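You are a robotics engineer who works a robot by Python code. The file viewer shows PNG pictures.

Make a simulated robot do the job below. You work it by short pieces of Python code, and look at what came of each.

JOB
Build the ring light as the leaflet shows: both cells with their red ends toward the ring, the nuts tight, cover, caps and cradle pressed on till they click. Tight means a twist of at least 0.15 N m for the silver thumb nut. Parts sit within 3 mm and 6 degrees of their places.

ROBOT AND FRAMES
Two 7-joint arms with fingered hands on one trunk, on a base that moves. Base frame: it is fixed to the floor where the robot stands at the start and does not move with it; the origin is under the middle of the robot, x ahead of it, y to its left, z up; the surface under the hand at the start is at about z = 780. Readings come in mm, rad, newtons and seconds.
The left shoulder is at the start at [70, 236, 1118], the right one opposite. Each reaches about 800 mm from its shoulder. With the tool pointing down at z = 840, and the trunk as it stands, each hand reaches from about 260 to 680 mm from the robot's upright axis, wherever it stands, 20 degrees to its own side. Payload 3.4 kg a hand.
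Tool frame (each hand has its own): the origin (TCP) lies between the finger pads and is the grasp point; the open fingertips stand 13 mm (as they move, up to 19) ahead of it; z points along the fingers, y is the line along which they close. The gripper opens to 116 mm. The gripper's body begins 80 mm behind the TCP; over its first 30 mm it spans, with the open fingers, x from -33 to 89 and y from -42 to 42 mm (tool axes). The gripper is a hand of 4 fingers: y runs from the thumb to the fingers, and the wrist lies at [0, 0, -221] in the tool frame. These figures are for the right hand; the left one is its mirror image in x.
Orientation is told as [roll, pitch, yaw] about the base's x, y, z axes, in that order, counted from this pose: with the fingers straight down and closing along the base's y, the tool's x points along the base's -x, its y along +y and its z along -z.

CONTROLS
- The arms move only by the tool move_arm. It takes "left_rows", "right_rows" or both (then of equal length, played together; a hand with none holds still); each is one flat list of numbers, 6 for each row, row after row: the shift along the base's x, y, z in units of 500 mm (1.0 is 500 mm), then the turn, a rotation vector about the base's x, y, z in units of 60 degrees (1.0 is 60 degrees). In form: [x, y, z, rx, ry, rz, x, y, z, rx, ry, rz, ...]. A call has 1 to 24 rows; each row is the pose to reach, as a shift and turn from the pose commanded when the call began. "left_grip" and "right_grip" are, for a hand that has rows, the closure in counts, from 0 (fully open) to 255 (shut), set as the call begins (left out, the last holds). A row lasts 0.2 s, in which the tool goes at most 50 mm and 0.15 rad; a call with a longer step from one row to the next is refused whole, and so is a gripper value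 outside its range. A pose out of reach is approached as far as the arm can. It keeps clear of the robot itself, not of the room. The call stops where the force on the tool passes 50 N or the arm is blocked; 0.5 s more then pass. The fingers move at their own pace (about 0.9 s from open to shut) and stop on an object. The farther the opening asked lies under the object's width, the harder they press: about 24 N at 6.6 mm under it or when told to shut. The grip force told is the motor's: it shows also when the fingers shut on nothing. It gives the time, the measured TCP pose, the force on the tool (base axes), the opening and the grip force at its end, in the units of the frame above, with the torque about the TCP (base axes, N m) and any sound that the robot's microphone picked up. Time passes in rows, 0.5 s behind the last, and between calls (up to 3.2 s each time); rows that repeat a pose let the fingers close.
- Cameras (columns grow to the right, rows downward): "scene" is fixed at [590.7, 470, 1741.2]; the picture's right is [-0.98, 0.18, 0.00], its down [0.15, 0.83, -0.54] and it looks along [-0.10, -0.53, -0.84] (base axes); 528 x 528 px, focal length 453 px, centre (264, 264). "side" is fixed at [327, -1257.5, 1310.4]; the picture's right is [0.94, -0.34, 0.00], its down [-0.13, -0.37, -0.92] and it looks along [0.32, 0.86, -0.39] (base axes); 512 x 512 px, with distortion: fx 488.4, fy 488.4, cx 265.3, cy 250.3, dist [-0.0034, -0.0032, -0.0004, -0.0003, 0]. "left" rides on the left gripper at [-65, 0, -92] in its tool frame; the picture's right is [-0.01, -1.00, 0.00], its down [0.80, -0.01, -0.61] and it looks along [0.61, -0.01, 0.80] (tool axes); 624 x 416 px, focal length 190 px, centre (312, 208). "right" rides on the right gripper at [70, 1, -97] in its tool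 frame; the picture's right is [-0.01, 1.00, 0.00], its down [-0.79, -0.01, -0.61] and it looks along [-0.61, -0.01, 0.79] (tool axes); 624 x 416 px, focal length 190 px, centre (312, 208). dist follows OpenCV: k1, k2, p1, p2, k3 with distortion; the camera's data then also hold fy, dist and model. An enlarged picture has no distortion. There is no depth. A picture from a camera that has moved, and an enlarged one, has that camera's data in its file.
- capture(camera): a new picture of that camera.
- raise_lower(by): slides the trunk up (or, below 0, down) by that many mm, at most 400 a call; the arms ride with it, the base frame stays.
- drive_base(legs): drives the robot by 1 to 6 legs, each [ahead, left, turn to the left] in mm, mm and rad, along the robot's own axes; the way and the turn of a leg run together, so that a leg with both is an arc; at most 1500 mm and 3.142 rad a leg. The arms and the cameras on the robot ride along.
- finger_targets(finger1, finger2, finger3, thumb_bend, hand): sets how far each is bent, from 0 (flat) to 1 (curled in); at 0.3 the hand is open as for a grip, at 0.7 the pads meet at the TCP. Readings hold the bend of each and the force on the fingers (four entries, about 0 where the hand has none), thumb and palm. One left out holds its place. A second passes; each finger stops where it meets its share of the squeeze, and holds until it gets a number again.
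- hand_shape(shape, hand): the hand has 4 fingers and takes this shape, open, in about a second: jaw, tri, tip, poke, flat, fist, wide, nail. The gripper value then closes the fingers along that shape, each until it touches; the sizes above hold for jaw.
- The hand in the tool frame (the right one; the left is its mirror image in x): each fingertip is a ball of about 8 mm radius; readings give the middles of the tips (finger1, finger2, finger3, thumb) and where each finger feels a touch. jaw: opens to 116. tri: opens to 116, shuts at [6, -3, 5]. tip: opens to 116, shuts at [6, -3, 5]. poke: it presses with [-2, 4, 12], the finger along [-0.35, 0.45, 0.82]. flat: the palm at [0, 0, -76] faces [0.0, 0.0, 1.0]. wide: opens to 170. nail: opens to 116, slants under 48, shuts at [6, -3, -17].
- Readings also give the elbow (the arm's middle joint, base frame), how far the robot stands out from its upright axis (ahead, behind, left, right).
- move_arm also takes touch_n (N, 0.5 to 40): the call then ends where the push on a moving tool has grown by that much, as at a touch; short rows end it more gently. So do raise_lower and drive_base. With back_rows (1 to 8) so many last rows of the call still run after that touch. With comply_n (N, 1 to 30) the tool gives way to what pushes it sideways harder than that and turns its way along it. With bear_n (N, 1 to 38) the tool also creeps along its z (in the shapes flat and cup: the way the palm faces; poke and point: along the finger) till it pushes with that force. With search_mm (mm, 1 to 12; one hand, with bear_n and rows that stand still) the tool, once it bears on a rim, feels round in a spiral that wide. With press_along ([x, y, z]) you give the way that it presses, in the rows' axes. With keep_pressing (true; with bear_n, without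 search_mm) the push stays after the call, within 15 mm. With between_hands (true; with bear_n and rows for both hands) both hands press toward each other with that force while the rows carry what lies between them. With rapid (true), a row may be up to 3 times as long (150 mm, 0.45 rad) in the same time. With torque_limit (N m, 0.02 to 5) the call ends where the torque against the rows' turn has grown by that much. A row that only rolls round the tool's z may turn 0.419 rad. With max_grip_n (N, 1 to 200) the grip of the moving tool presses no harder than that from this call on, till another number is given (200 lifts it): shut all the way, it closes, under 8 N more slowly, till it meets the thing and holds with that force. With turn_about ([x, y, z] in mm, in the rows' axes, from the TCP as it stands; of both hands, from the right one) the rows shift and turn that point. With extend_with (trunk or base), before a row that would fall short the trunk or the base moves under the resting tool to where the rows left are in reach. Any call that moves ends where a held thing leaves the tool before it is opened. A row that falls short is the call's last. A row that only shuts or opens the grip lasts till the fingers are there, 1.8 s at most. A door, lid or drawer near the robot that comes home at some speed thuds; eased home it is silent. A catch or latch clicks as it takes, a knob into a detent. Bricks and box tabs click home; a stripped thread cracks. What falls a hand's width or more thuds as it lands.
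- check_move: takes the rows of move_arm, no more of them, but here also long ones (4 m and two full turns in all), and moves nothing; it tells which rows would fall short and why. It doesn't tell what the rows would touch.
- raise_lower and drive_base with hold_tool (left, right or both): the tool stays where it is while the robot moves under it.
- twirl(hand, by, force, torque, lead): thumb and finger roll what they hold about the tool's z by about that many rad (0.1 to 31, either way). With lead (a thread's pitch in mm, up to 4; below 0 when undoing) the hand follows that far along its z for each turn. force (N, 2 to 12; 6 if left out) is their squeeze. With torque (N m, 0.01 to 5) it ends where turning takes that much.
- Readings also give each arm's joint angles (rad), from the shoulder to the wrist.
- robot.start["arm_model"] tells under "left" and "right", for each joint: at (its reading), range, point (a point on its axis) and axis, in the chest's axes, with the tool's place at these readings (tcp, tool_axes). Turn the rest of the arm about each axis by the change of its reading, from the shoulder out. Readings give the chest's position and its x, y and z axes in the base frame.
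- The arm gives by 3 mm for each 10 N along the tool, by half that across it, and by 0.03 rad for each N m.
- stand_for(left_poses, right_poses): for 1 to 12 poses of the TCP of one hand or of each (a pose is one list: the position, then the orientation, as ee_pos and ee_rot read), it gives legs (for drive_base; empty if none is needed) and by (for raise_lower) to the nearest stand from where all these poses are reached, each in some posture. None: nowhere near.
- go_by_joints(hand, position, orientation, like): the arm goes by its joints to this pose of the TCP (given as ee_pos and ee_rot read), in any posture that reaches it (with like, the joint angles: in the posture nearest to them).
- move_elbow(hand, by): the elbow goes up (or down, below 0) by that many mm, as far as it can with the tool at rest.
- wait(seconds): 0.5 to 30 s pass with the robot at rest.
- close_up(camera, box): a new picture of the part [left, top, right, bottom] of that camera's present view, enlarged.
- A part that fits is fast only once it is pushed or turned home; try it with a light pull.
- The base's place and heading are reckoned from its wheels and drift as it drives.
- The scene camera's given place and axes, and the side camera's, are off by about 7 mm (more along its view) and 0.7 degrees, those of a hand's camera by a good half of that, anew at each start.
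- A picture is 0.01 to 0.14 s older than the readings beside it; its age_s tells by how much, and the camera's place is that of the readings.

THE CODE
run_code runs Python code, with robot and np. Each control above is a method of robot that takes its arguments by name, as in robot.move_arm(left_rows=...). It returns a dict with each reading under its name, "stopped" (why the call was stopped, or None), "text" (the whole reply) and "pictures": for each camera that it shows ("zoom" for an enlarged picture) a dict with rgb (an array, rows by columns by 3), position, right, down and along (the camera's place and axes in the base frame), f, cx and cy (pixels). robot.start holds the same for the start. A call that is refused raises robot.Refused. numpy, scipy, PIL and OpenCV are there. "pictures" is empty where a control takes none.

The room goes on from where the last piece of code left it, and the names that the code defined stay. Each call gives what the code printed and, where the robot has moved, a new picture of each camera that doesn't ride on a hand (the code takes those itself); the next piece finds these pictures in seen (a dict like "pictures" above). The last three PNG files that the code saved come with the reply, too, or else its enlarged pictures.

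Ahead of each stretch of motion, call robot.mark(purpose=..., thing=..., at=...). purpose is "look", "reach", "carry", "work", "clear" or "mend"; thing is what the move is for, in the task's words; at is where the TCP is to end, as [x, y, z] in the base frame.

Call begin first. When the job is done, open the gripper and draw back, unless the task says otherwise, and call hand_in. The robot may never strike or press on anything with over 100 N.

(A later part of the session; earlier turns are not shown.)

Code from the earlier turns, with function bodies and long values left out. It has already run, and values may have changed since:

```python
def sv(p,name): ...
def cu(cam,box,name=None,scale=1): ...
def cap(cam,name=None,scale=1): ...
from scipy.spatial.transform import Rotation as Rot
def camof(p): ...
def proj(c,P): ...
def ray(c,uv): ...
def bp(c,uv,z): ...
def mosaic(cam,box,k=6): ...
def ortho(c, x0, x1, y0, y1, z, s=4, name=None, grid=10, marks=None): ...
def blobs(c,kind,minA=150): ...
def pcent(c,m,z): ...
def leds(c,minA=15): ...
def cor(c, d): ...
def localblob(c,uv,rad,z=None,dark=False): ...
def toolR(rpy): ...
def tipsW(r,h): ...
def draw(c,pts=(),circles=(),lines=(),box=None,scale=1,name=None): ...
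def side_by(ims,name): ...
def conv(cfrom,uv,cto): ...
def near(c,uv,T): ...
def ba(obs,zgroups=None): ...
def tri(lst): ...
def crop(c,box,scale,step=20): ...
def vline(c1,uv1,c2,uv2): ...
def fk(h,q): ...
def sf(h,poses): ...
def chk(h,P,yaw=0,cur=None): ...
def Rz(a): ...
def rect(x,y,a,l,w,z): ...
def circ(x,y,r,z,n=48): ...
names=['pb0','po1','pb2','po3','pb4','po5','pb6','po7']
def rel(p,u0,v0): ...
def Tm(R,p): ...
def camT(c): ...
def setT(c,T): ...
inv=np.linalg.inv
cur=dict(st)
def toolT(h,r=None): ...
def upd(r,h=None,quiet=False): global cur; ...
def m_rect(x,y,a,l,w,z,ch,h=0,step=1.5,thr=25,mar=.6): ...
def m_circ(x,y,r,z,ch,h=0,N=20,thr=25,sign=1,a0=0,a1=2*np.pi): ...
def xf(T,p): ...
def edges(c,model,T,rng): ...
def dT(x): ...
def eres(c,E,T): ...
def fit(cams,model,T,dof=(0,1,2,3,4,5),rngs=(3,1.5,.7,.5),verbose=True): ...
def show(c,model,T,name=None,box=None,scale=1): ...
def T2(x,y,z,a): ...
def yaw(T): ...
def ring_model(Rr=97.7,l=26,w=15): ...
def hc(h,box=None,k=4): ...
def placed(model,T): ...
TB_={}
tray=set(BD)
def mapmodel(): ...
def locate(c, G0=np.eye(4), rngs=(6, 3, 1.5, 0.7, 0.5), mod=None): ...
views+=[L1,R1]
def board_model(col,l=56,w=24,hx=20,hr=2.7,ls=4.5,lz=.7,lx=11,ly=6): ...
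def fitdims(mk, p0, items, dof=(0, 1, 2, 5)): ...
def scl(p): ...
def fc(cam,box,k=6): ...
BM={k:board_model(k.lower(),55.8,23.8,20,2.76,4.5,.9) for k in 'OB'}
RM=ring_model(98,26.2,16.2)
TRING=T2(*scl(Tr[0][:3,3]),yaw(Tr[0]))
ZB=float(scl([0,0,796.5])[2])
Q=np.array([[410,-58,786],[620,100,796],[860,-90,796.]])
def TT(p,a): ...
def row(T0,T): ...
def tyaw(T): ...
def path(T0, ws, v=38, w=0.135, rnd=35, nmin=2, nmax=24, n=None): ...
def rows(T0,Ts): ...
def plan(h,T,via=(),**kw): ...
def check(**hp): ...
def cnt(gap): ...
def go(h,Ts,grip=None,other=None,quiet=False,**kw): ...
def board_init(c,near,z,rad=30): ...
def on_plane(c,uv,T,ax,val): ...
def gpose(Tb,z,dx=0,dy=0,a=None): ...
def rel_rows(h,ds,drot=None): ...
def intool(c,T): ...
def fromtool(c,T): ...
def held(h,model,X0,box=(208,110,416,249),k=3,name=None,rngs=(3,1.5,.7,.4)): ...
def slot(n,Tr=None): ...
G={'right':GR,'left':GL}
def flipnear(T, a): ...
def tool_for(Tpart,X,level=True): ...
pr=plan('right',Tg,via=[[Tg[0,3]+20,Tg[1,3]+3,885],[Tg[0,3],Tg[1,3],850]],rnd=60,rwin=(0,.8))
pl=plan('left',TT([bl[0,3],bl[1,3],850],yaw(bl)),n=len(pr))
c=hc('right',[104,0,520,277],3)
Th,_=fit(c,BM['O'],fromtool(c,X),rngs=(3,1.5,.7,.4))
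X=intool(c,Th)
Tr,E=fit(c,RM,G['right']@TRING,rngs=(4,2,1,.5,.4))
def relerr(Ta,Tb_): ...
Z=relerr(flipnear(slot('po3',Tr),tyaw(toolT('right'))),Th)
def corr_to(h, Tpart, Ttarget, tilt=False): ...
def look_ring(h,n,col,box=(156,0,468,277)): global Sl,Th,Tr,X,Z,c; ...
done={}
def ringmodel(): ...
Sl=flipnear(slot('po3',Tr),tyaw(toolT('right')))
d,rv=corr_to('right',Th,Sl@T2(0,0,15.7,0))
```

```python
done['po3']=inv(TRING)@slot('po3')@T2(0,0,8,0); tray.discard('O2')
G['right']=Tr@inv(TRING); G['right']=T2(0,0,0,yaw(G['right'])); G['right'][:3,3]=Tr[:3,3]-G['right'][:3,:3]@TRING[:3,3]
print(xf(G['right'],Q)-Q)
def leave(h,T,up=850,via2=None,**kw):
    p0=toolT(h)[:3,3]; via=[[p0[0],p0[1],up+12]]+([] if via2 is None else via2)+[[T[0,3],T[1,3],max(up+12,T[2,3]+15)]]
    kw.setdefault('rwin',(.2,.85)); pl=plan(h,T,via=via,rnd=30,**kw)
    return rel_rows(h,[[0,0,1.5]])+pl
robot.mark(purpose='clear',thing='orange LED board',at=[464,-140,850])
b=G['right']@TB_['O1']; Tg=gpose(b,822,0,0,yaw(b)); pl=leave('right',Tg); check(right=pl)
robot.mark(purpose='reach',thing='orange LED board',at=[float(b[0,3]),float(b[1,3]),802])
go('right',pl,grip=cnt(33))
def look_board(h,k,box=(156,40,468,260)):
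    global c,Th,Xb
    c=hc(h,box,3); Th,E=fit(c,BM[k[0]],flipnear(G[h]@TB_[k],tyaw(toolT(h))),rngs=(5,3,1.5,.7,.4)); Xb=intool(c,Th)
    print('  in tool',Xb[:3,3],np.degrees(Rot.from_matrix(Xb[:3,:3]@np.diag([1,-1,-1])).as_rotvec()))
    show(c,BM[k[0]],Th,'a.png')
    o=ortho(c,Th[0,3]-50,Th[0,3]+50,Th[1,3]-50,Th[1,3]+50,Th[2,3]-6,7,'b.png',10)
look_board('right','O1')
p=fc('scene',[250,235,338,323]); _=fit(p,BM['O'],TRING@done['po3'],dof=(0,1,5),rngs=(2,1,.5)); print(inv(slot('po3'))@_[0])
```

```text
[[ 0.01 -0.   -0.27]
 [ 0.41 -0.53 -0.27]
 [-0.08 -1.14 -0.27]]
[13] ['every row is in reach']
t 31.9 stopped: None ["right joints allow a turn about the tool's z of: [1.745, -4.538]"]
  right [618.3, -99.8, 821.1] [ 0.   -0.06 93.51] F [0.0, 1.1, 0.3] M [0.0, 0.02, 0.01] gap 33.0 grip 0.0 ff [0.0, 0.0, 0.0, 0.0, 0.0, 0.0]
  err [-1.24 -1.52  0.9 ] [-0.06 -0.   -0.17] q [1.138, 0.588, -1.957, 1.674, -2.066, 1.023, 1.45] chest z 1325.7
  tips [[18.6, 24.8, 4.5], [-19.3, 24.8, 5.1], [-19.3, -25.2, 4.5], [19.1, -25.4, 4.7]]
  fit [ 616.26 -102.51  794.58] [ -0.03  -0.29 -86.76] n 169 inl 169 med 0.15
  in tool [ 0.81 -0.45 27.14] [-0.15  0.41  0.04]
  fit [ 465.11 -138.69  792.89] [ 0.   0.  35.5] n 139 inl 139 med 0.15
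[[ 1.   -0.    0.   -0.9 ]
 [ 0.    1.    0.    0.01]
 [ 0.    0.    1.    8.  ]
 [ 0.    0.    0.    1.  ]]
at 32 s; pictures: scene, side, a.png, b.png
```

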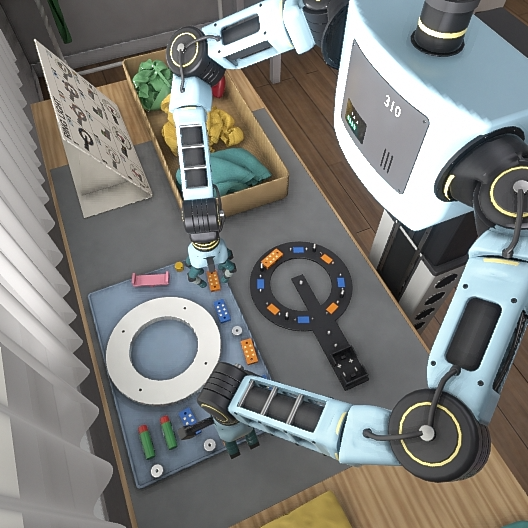

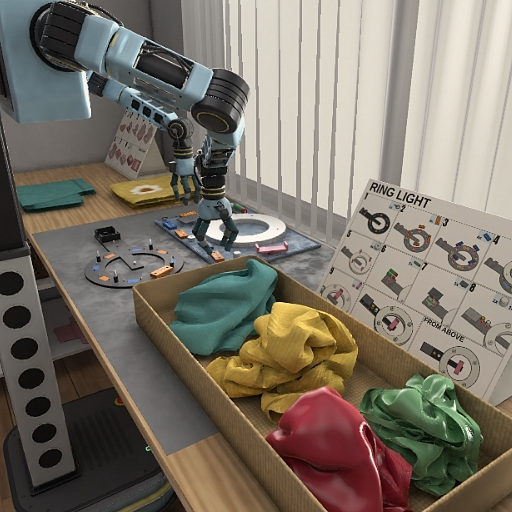

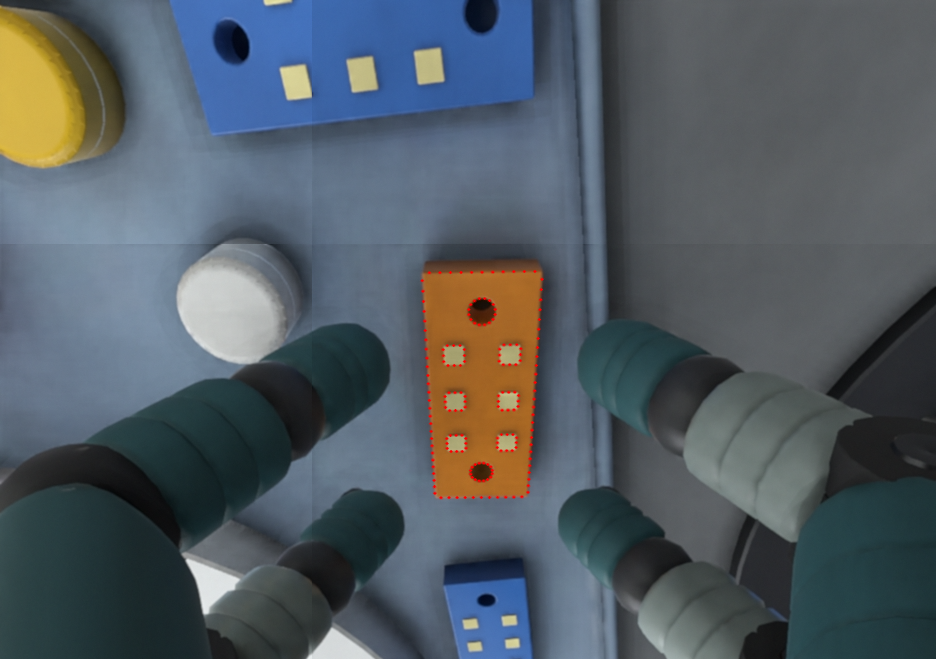

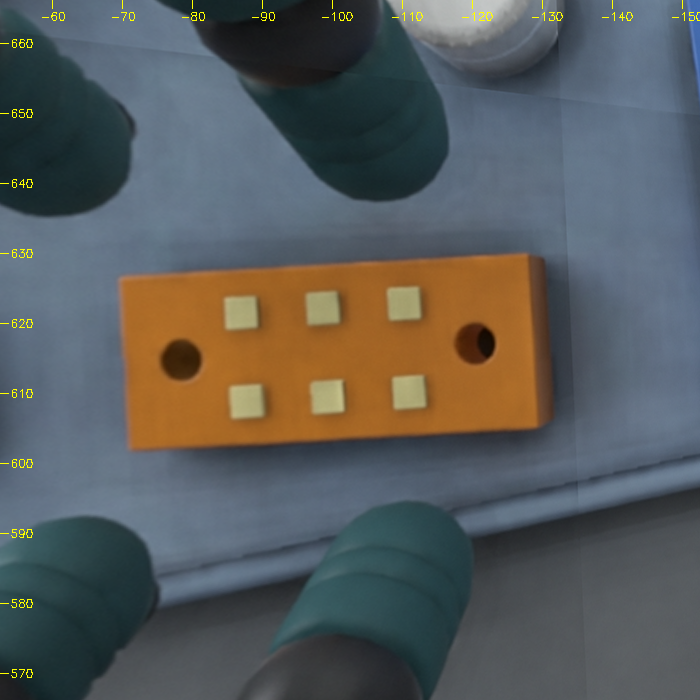

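```python
def move_tool(h,dx,dy,dz,dyaw=0):
    d=toolT(h)[:3,:3]@[dx,dy,0]; d[2]=dz; return d,np.array([0,0,dyaw])
def byaw(X): return -np.arctan2(X[1,0],X[0,0])   # base-z turn that aligns the tool with the part
d,rv=move_tool('right',Xb[0,3]-5,Xb[1,3]+1-1,-(Xb[2,3]-16.5),byaw(Xb))
go('right',rel_rows('right',[d*[.8,.8,.5],d],rv),grip=cnt(28.5))
look_board('right','O1')
```

```text
t 32.8 stopped: None ["right joints allow a turn about the tool's z of: [1.745, -4.538]"]
  right [618.8, -96.7, 811.0] [ 0.   -0.06 93.33] F [0.6, -0.7, 0.3] M [0.0, -0.01, 0.0] gap 28.4 grip 0.1 ff [0.1, 0.0, 0.0, 0.1, 0.0, 0.1]
  err [-0.3   1.11 -0.54] [-0.    0.    0.14] q [1.112, 0.56, -1.958, 1.627, -2.073, 1.004, 1.445] chest z 1325.7
  tips [[18.5, 22.2, 3.9], [-19.7, 23.0, 4.2], [-19.0, -21.7, 3.7], [19.3, -21.9, 5.1]]
  fit [ 615.21 -101.8   794.39] [ -0.27  -0.17 -86.68] n 169 inl 169 med 0.18
  in tool [ 4.38 -0.32 15.58] [-0.4   0.35 -0.02]
at 33 s; pictures: scene, side, a.png, b.png
```

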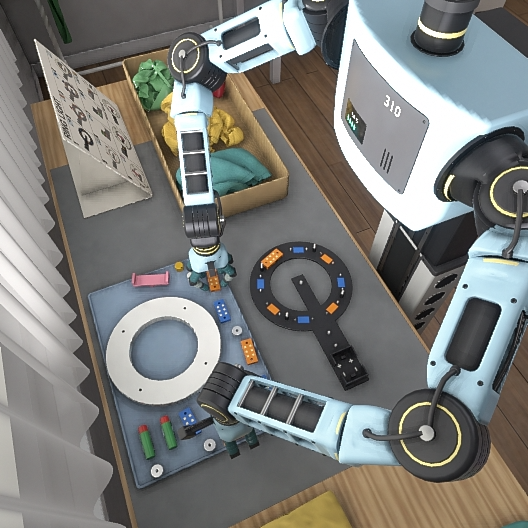

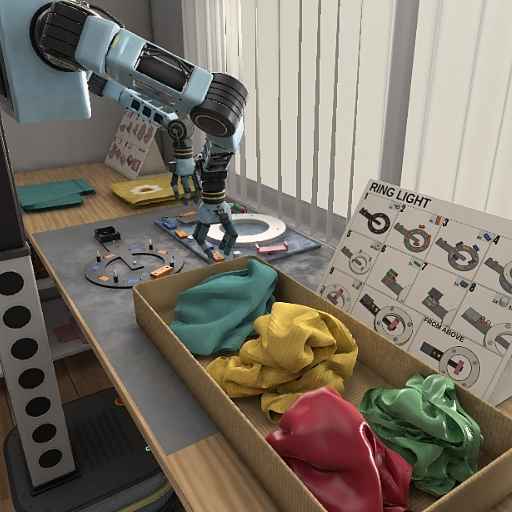

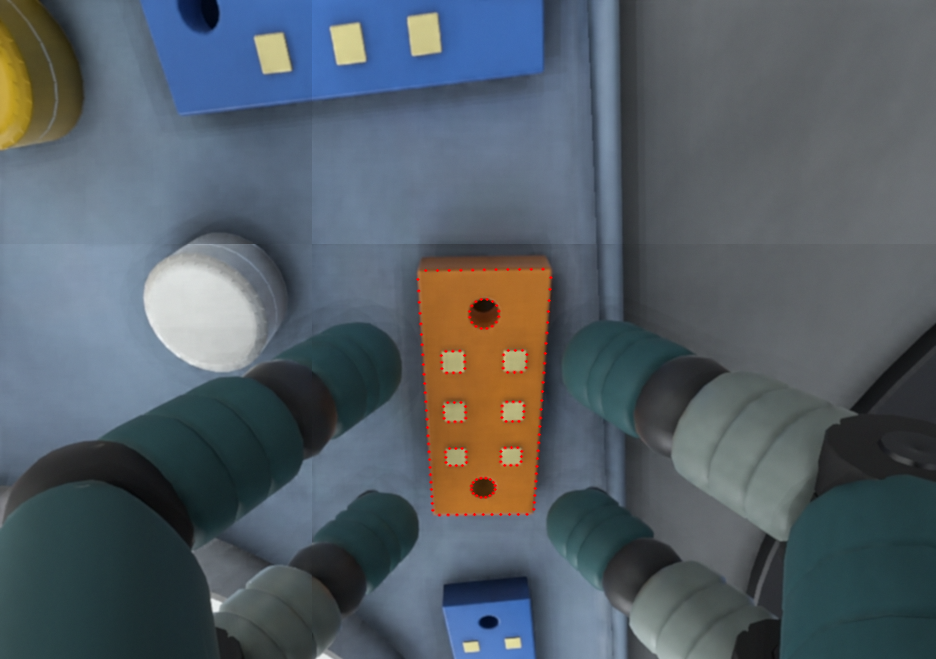

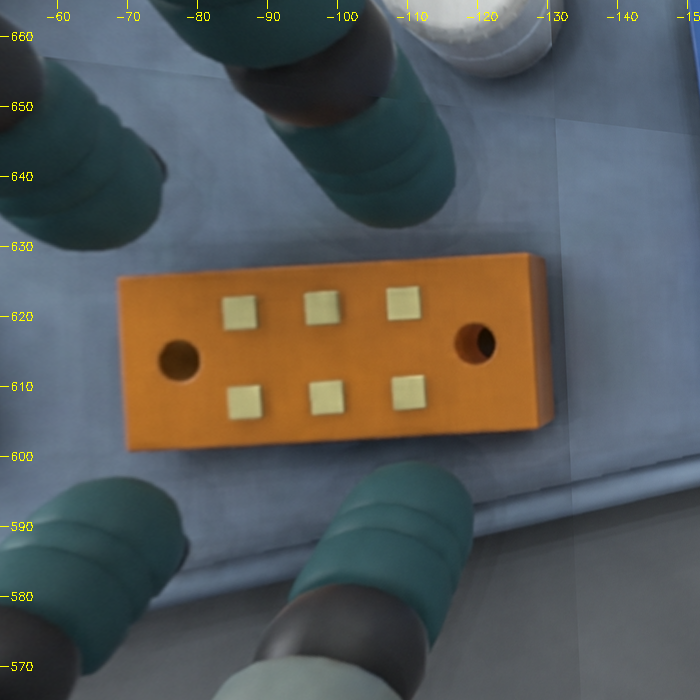

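```python
go('right',rel_rows('right',[move_tool('right',0,y,0)[0] for y in(-1,-1.5,-2.5,-4,-5.5,-6,-6,-6)]),bear_n=3)
look_board('right','O1'); print(cur.get('right_touch'))
```

```text
t 34.8 stopped: None ["right joints allow a turn about the tool's z of: [1.745, -4.538]"]
  right [624.6, -96.7, 802.8] [ 0.   -0.06 93.33] F [-0.4, 0.0, -1.0] M [0.01, -0.03, 0.01] gap 28.4 grip 0.2 ff [0.1, 0.0, 0.0, 0.0, 0.0, 0.1]
  err [0.19 0.35 8.2 ] [0. 0. 0.] q [1.1, 0.543, -1.955, 1.578, -2.063, 0.988, 1.417] chest z 1325.7
  tips [[18.5, 22.2, 3.9], [-19.3, 22.2, 5.0], [-18.6, -23.8, 5.2], [19.3, -21.9, 5.1]]
  fit [ 618.93 -100.73  796.12] [ -0.28  -0.07 -87.11] n 169 inl 169 med 0.2
  in tool [4.75 1.62 8.14] [-0.33  0.24  0.33]
[[18.8, 12.4, 6.4], [-19.5, 12.5, 6.3], [-19.6, -11.7, 6.7], [19.2, -11.9, 6.2]]
at 35 s; pictures: scene, side, a.png, b.png
```

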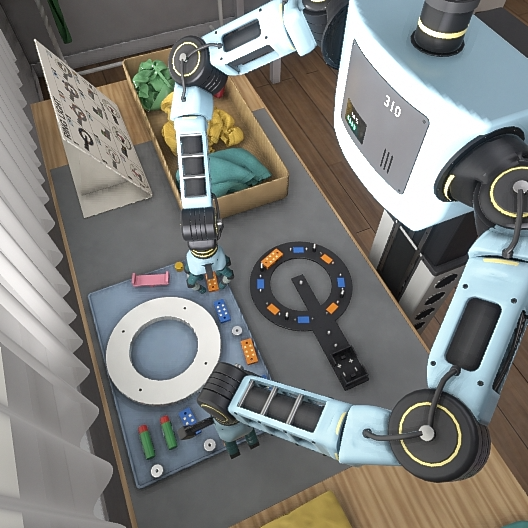

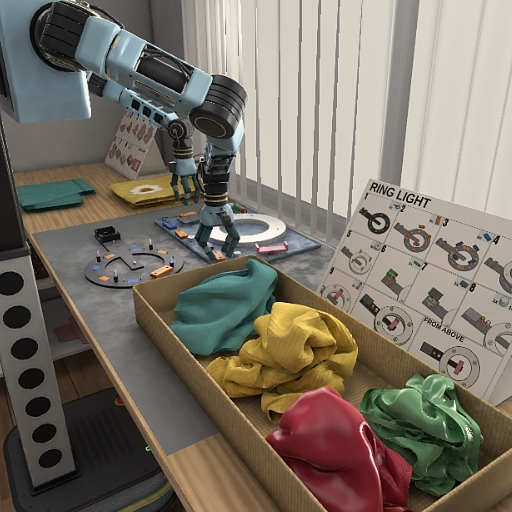

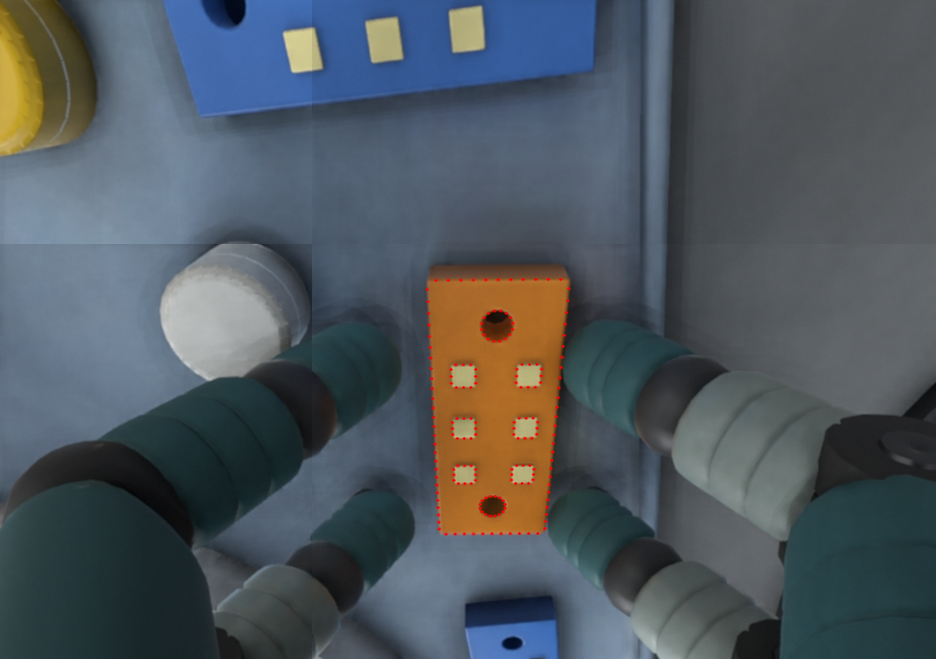

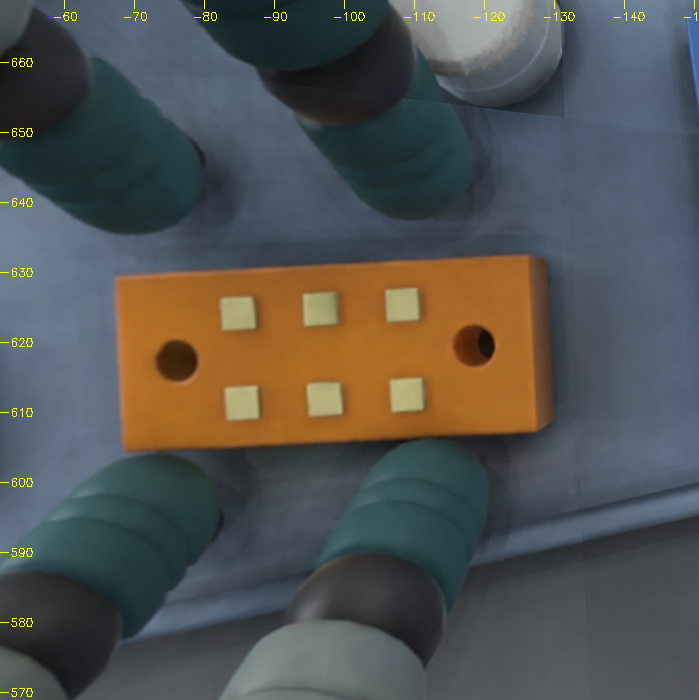

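```python
go('right',rel_rows('right',[[0,0,-2],[0,0,-3]]))
go('right',rel_rows('right',[[0,0,0]]*2),grip=255,max_grip_n=10)
X,c=held('right',BM['O'],Xb,name='a.png'); print(cur.get('right_touch'))
```

```text
t 35.7 stopped: None ["right joints allow a turn about the tool's z of: [1.745, -4.538]"]
  right [624.6, -97.6, 802.3] [-0.11  0.06 93.33] F [-1.0, -0.6, 5.5] M [0.0, -0.05, 0.0] gap 28.5 grip 0.1 ff [0.1, 1.1, 1.3, 0.1, 2.1, 0.0]
  err [ 0.   0.9 -2.5] [ 0.11  0.12 -0.  ] q [1.096, 0.539, -1.955, 1.569, -2.065, 0.986, 1.417] chest z 1325.5
  tips [[18.5, 22.2, 3.9], [-19.3, 22.2, 5.0], [-18.5, -22.1, 5.7], [19.3, -21.9, 5.1]]
t 36.8 stopped: None ["right joints allow a turn about the tool's z of: [1.745, -4.538]"]
  right [624.4, -95.8, 801.5] [ 0.   -0.17 93.33] F [0.5, -0.9, 2.9] M [0.06, 0.04, 0.01] gap 20.8 grip 10.1 ff [9.5, 9.3, 9.4, 0.0, 8.9, 0.1]
  err [ 0.2 -1.8  0.8] [-0.22 -0.13 -0.  ] q [1.094, 0.538, -1.953, 1.569, -2.063, 0.984, 1.415] chest z 1325.4
  tips [[19.3, 18.4, 4.6], [-18.5, 18.8, 3.7], [-19.5, -17.0, 4.2], [18.8, -17.0, 4.0]]
  fit [ 621.17 -101.22  793.75] [  0.75  -0.21 -87.38] n 150 inl 148 med 0.24
  in tool [ 4.67 -0.44  6.07] [0.59 0.44 0.59]
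[[19.4, 12.8, 5.3], [-18.1, 13.2, 5.3], [-17.7, -13.2, 6.0], [18.5, -11.6, 4.3]]
at 37 s; pictures: scene, side, a.png
```

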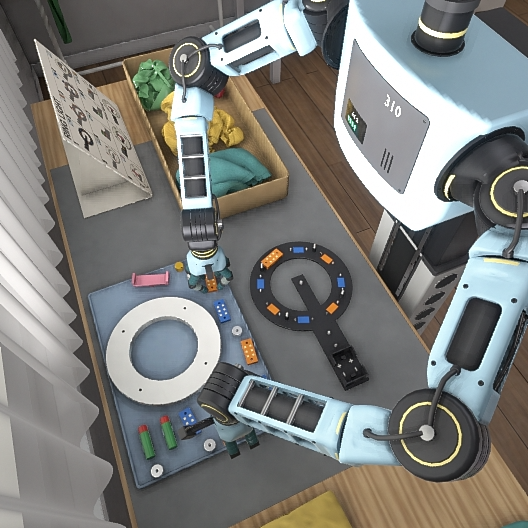

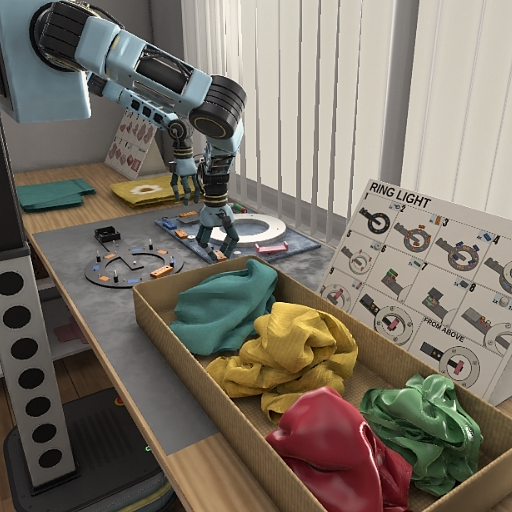

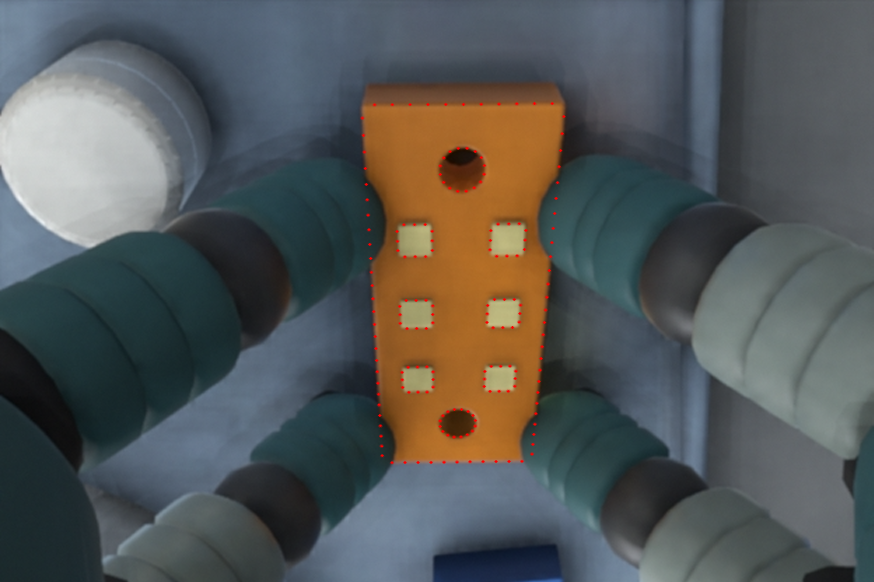

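```python
def carry_plan(h,n,ydeg,hz=19,up=848,via2=None):
    s=flipnear(G[h]@slot(n),np.radians(ydeg)); Xs=X.copy(); Xs[2,3]+=.8; Tg=tool_for(s@T2(0,0,hz,0),Xs); p0=toolT(h)[:3,3]
    dy=(tyaw(Tg)-np.radians(ydeg)+np.pi)%(2*np.pi)-np.pi+np.radians(ydeg)-YAW[h]
    pl=plan(h,Tg,via=[[p0[0],p0[1],up+10]]+([] if via2 is None else via2)+[[Tg[0,3],Tg[1,3],up+10]],rnd=28,rwin=(.15,.85),dyaw=dy,v=36)
    return rel_rows(h,[[0,0,4]])+pl,Tg
YAW={'right':tyaw(toolT('right')),'left':tyaw(toolT('left'))}
pl,Tg=carry_plan('right','po5',125.4); r=check(right=pl)
if 'short' not in r['text']:
    robot.mark(purpose='carry',thing='orange LED board',at=[float(Tg[0,3]),float(Tg[1,3]),800])
    go('right',pl); look_ring('right','po5','O')
```

```text
[14] ['every row is in reach']
t 40.0 stopped: stopped in row 14 (right hand): the held thing left the tool; the commanded pose is now the measured one ["right joints allow a turn about the tool's z of: [1.571, -5.236]", 'stopped in row 14 (right hand): the held thing left the tool; the commanded pose is now the measured one']
  right [333.7, -111.1, 840.1] [ -0.06  -0.17 125.02] F [0.2, 0.2, 0.0] M [0.0, -0.03, 0.01] gap 0.3 grip 2.5 ff [0.0, 0.1, 0.0, 0.1, 0.0, 0.0]
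  err [ -7.74  -0.3  -29.61] [-0.17 -0.05  0.85] q [0.89, 0.41, -2.286, 2.227, -2.7, 1.368, 1.801] chest z 1325.7
  tips [[19.3, 8.1, 4.4], [-19.2, 8.1, 4.5], [-18.5, -7.1, 4.6], [19.0, -8.2, 5.6]]
  fit [407.66 -60.24 785.26] [  0.33  -0.16 102.72] n 80 inl 76 med 0.05
  in tool [ 15.44   0.   -22.9 ]
  rel [14.65  4.2  78.59] [50.64 14.43 -2.71]
at 40 s; pictures: scene, side, a.png
```

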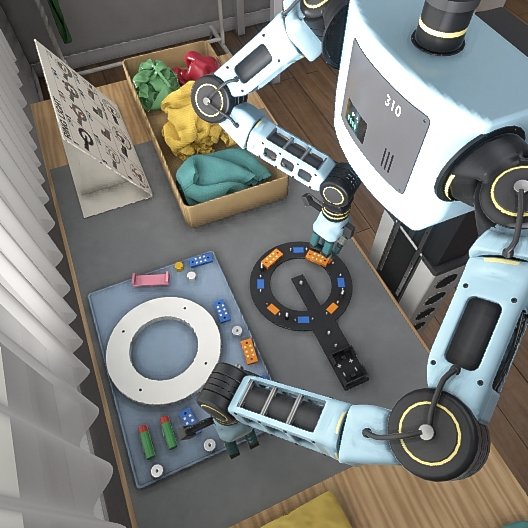

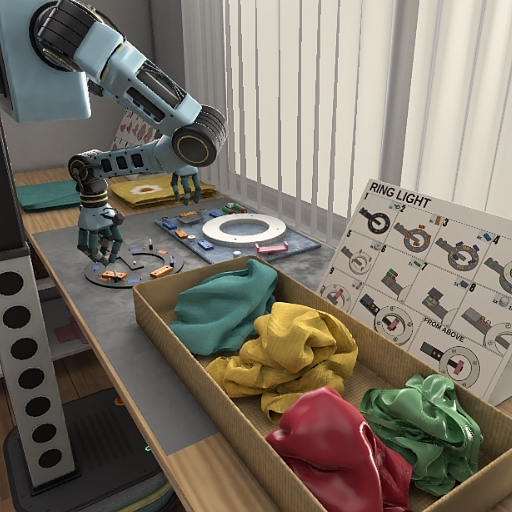

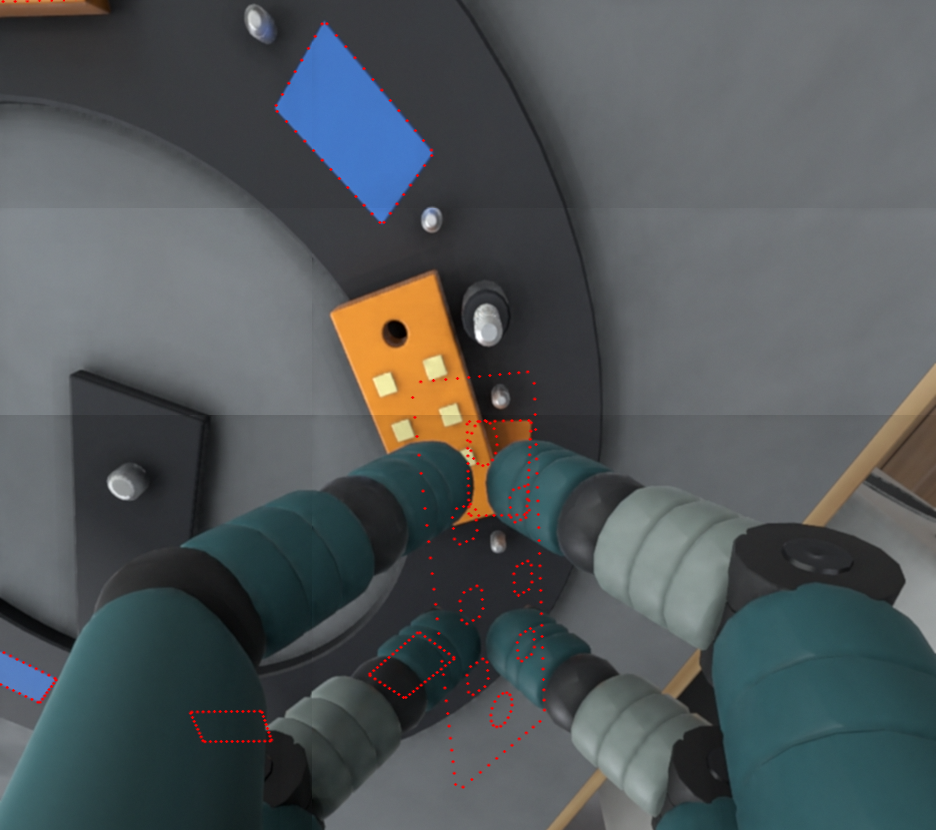

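```python
views.pop()
p=fc('scene',[280,220,368,308]); q=fc('side',[75,230,160,315])
Ti=board_init(p,np.array([350,-115]),ZB-3); Tf,_=fit([p,q],BM['O'],Ti,rngs=(2,1,.7,.5))
Tf2,_=fit(c,BM['O'],c['G']@Tf,rngs=(2,1,.7,.5)); print(inv(slot('po5'))@Tf); print(inv(slot('po5',Tr))@Tf2)
side_by([show(p,BM['O'],Tf,box=(100,100,400,400),scale=2.5),show(q,BM['O'],Tf,box=(100,130,400,400),scale=2.5)],'a.png')
Tr2,_=fit(p,RM,TRING,dof=(0,1,5),rngs=(1,.5)); print(TRING[:3,3])
```

```text
leds 6
  fit [ 352.88 -118.    793.67] [  0.41  -0.   141.96] n 258 inl 245 med 0.16
  fit [ 351.24 -119.48  793.8 ] [  0.33  -1.24 142.14] n 92 inl 92 med 0.12
[[-0.96  0.28 -0.   16.07]
 [-0.28 -0.96  0.01 17.64]
 [ 0.    0.01  1.    8.78]
 [ 0.    0.    0.    1.  ]]
[[-0.96  0.29  0.01 15.83]
 [-0.29 -0.96  0.01 17.71]
 [ 0.02  0.    1.    8.26]
 [ 0.    0.    0.    1.  ]]
  fit [408.87 -58.35 784.89] [  0.     0.   102.94] n 115 inl 113 med 0.06
[409.04 -58.32 784.89]
at 40 s; pictures: a.png
```

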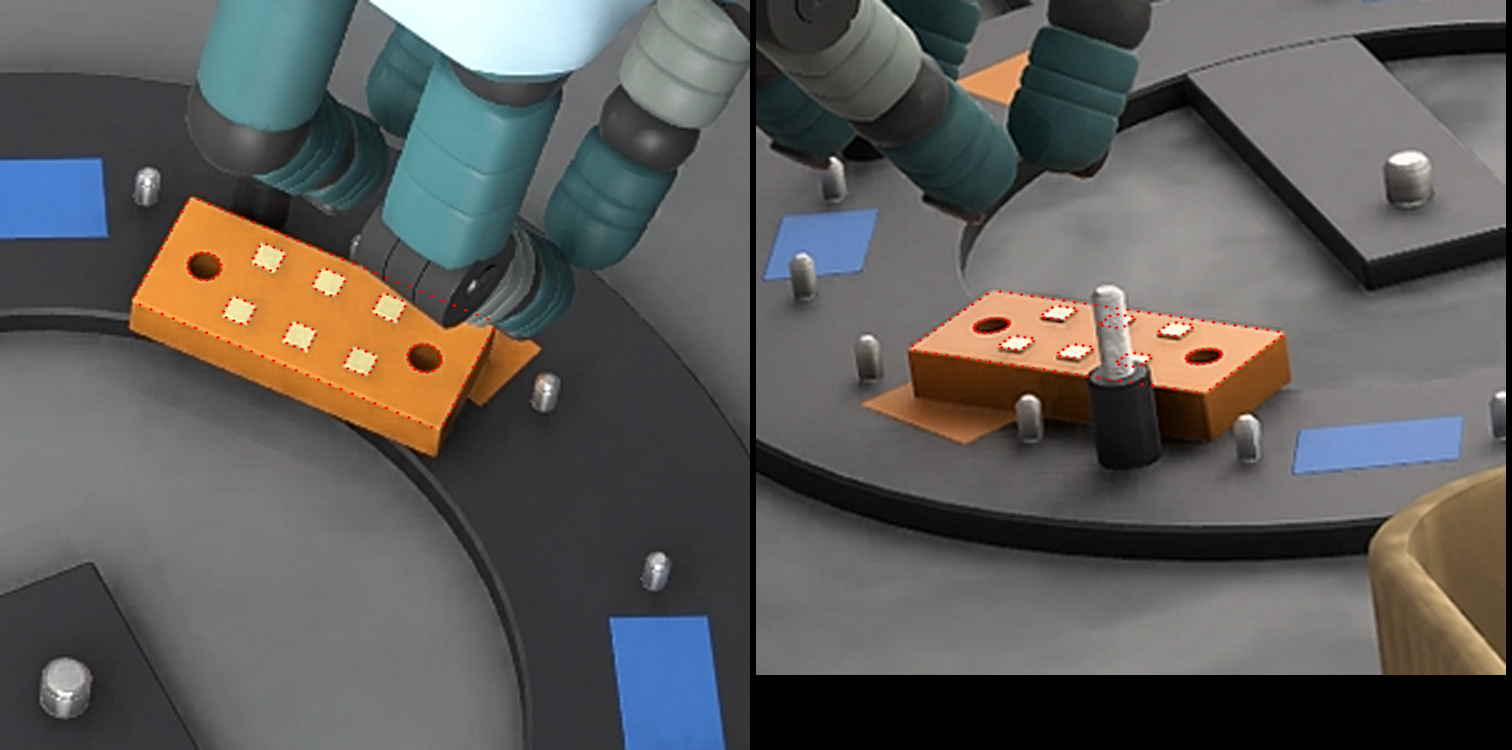

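```python
robot.mark(purpose='mend',thing='orange LED board',at=[330,-98,800])
upd(robot.hand_shape(shape='tip',hand='right'),'right')
Tb=G['right']@flipnear(Tf,np.radians(142))
def pinch_pose(Tb,px,ztop,pitch,py=0,side=19):
    # tool pose that puts the tip pair (tool x=side, z=4.5) at part x=px, ztop above the part's origin; pitch>0 raises the pair at -x
    R=TT([0,0,0],yaw(Tb)-np.pi)[:3,:3]@Rot.from_rotvec([0,-pitch,0]).as_matrix()
    return Tm(R,xf(Tb,np.array([px,py,0]))+[0,0,ztop]-R@[side,0,4.5])
Tg=pinch_pose(Tb,-14,36,np.radians(8)); print(xf(Tg,np.array([[19,0,4.5],[-19,0,4.5]])))
pl=plan('right',Tg,n=5); check(right=pl+[pinch_pose(Tb,-14,1,np.radians(8))])
go('right',pl,grip=cnt(32))
c=hc('right',[104,0,520,330],3); sv(c,'a.png'); cu('side',[65,190,150,275],'b.png',1.6);
```

```text
t 40.9 stopped: None []
  right [333.6, -110.9, 840.4] [ -0.06  -0.17 124.9 ] F [-0.4, -0.3, 0.8] M [0.02, -0.03, 0.02] gap 113.6 grip 0.0 ff [0.1, 0.1, 0.0, 0.0, 0.1, 0.0]
[[ 341.73 -109.2   829.4 ]
 [ 312.16  -85.94  834.69]]
[6] ['every row is in reach']
t 42.5 stopped: None ["right joints allow a turn about the tool's z of: [2.094, -4.887]"]
  right [326.9, -98.9, 834.4] [ -0.06  -8.08 141.69] F [-0.3, 0.0, 0.0] M [0.0, -0.02, 0.01] gap 33.6 grip 0.1 ff [0.0, 0.0, 0.1, 0.1, 0.0, 0.1]
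  err [0.54 0.94 2.1 ] [-0.09 -0.03  0.13] q [0.977, 0.41, -2.339, 2.217, -2.66, 1.147, 1.522] chest z 1326.7
  tips [[18.7, 22.5, 3.5], [-19.1, 24.4, 4.3], [-18.7, -24.1, 3.9], [19.2, -23.7, 3.5]]
at 43 s; pictures: scene, side, a.png, b.png
```

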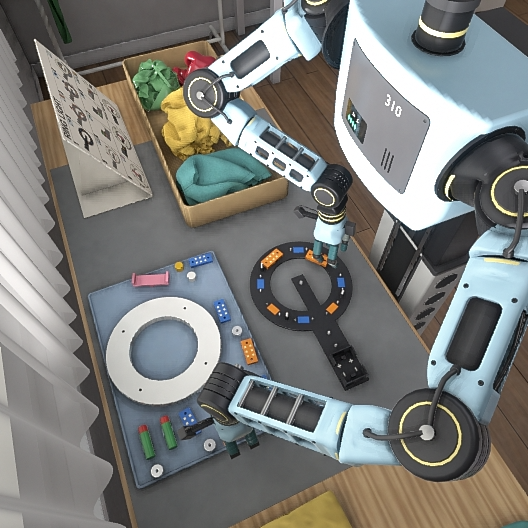

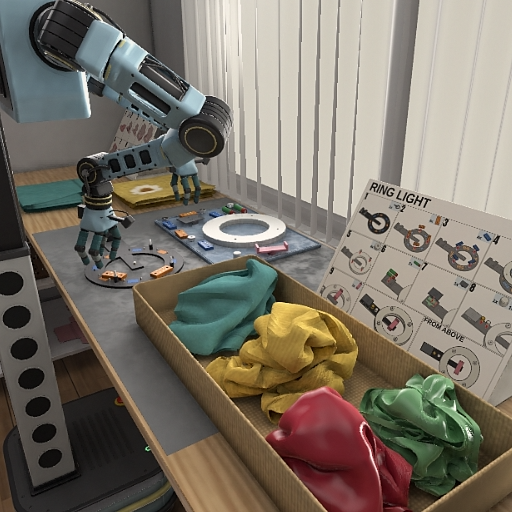

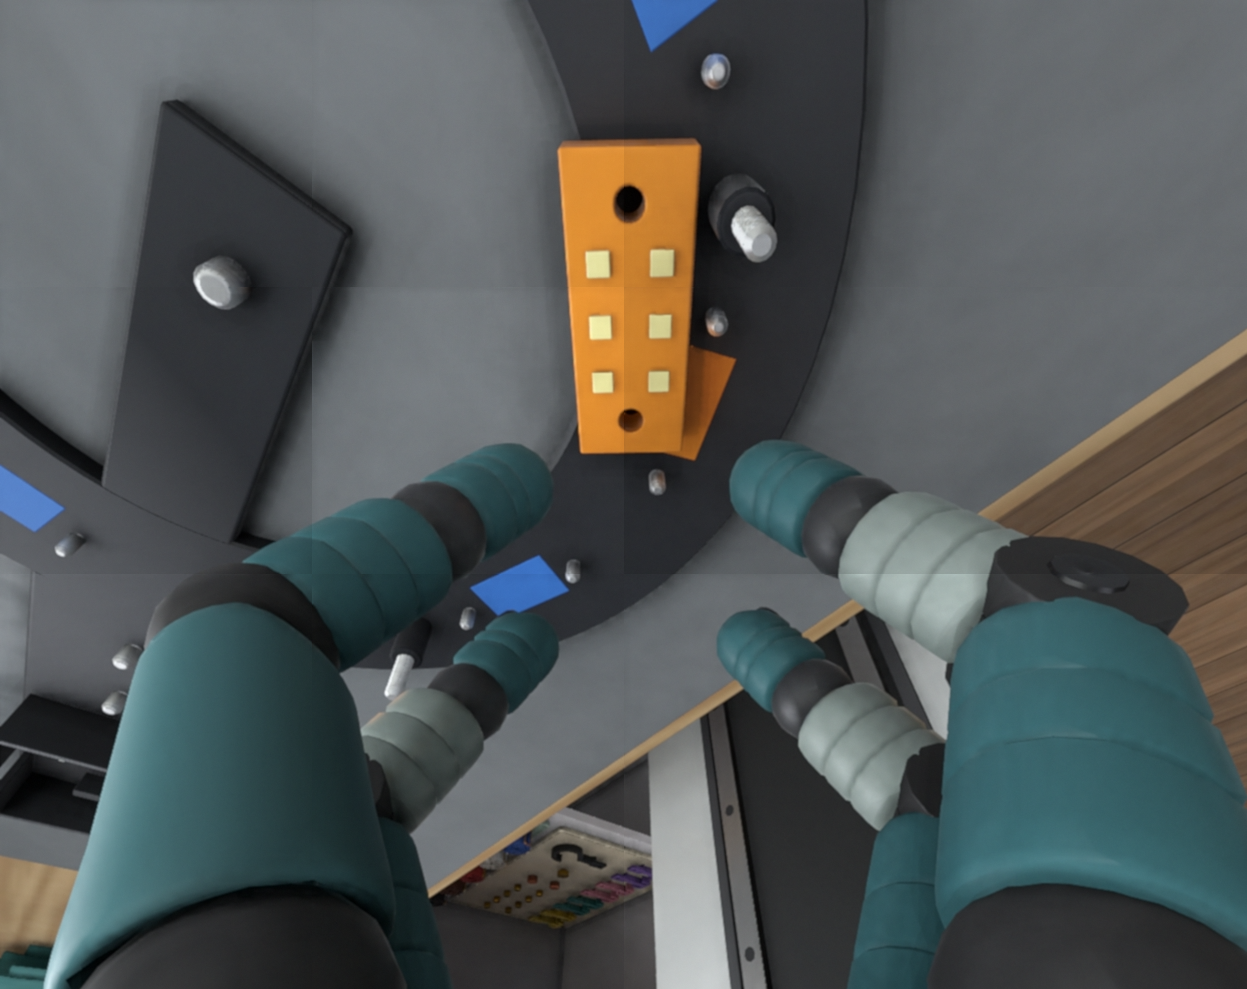

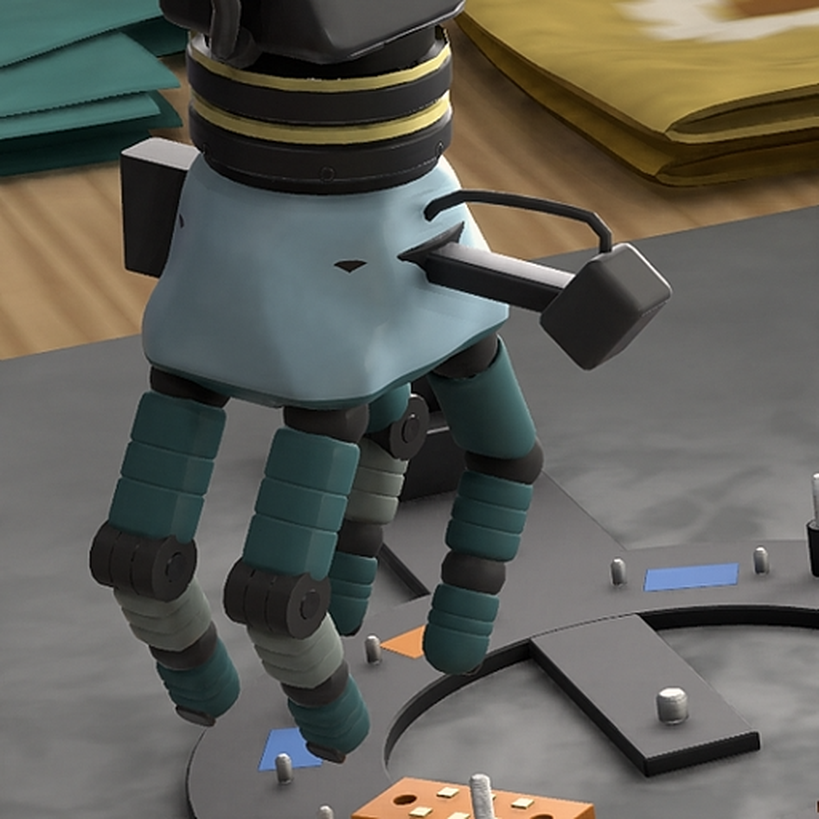

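```python
def delta(c,Tg):
    T0=fromtool(c,np.eye(4)); return Tg[:3,3]-T0[:3,3],Rot.from_matrix(Tg[:3,:3]@T0[:3,:3].T).as_rotvec()
def flat(T): return T2(T[0,3],T[1,3],T[2,3],yaw(T))
Th,_=fit(c,BM['O'],Tb,rngs=(4,2,.7,.4)); 
d,rv=delta(c,pinch_pose(flat(Th),-13.5,.3,np.radians(8),py=-1.3)); rv[:2]=0; print(d,rv)
go('right',rel_rows('right',[d*[.8,.8,.25],d*[1,1,.55],d*[1,1,.8],d*[1,1,.93],d],rv)); print(cur['text'].count('touch'),cur.get('right_touch'))
c=hc('right',[208,40,416,250],3); Th,_=fit(c,BM['O'],Th,rngs=(4,2,.7,.4)); Xb=intool(c,Th); print(xf(inv(Xb),np.array(cur['right_fingertips'])))
show(c,BM['O'],Th,'a.png',scale=1.3); cu('side',[95,245,145,295],'b.png',1.6);
```

```text
fit [ 351.17 -119.51  793.64] [  0.59   0.19 -38.26] n 169 inl 163 med 0.22
[  1.37  -0.3  -35.26] [0. 0. 0.]
t 44.0 stopped: None ["right joints allow a turn about the tool's z of: [2.094, -4.712]"]
  right [329.9, -99.2, 803.1] [  0.06  -8.19 141.69] F [-0.7, 0.7, 2.1] M [-0.09, 0.01, -0.01] gap 31.1 grip 0.0 ff [2.1, 0.0, 0.0, 0.0, 0.0, 0.1]
  err [-1.63 -0.   -3.96] [ 0.02 -0.16  0.08] q [0.923, 0.398, -2.349, 2.093, -2.686, 1.07, 1.492] chest z 1326.8
  tips [[18.2, 24.6, 5.5], [-19.3, 23.9, 5.1], [-19.1, -23.8, 4.2], [18.9, -23.9, 5.0]]
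1 [[22.9, 25.6, 14.5], None, None, None]
  fit [ 350.38 -119.74  793.31] [  0.48   0.02 -38.31] n 169 inl 165 med 0.36
[[-13.97 -24.77   1.87]
 [-51.03 -23.98   7.59]
 [-50.64  23.72   8.17]
 [-13.14  23.73   1.98]]
at 44 s; pictures: scene, side, a.png, b.png
```

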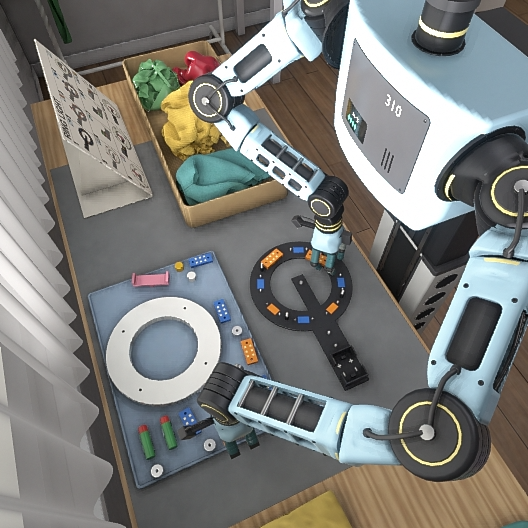

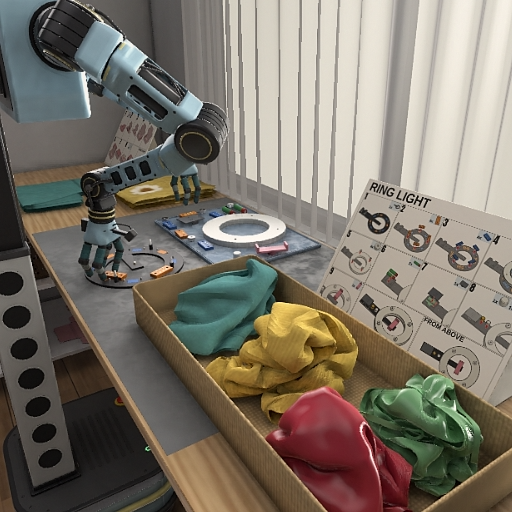

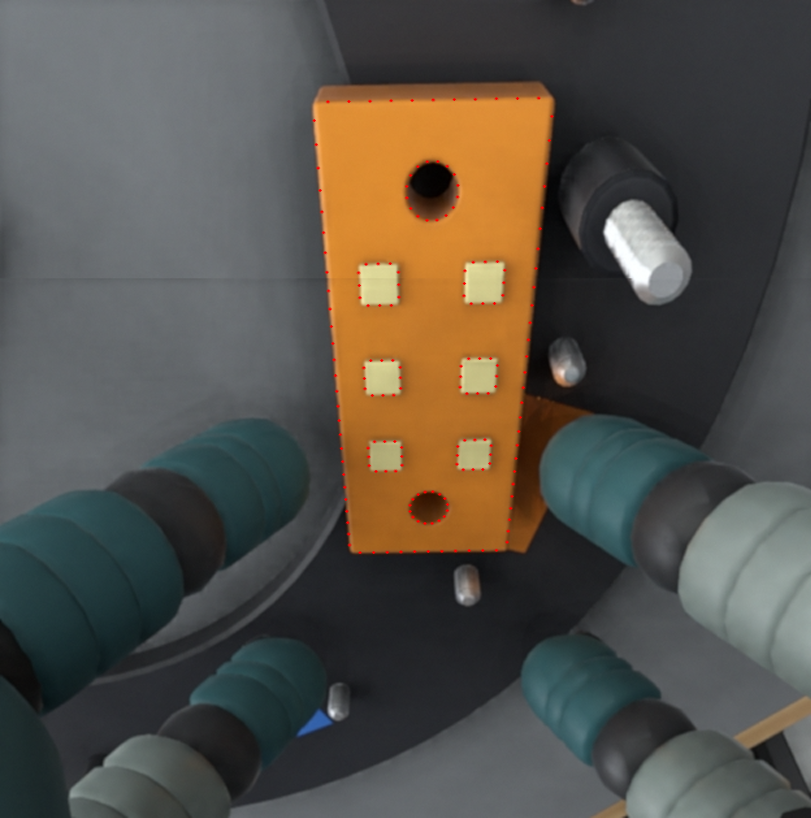

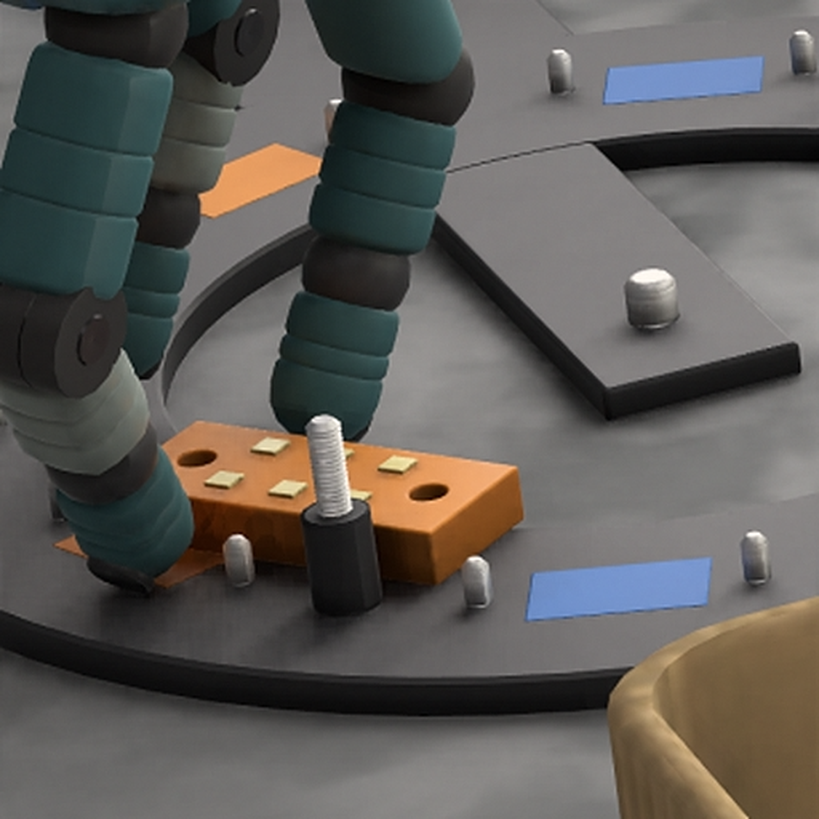

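```python
go('right',rel_rows('right',[[0,0,-.7]]*3),grip=255,max_grip_n=6); print(cur.get('right_touch'))
X,c=held('right',BM['O'],Xb,box=(208,60,416,199),name='a.png'); print(xf(inv(X),np.array(cur['right_fingertips'])))
```

```text
t 45.7 stopped: None ["right joints allow a turn about the tool's z of: [2.094, -4.712]"]
  right [329.6, -99.6, 802.7] [  0.17  -7.96 141.64] F [-1.5, -1.3, 4.7] M [-0.21, 0.05, -0.04] gap 12.4 grip 5.5 ff [7.2, 0.0, 0.1, 0.0, 2.7, 0.0]
  err [ 0.3  0.4 -0.3] [0.23 0.11 0.04] q [0.922, 0.394, -2.346, 2.089, -2.679, 1.073, 1.492] chest z 1326.7
  tips [[20.2, 23.1, 5.2], [-18.9, 7.8, 4.8], [-19.6, -4.2, 3.9], [18.9, -14.1, 4.5]]
[[22.3, 21.9, 10.9], None, None, [19.3, -7.2, 3.6]]
  fit [ 348.52 -123.13  794.2 ] [  1.65  -0.06 -35.19] n 162 inl 159 med 0.35
  in tool [32.34  2.93  4.49] [ 1.52  7.96 -3.41]
[[-13.26 -19.4    1.58]
 [-50.98  -1.73   6.89]
 [-50.86  10.3    7.51]
 [-12.32  17.81   1.31]]
at 46 s; pictures: scene, side, a.png
```

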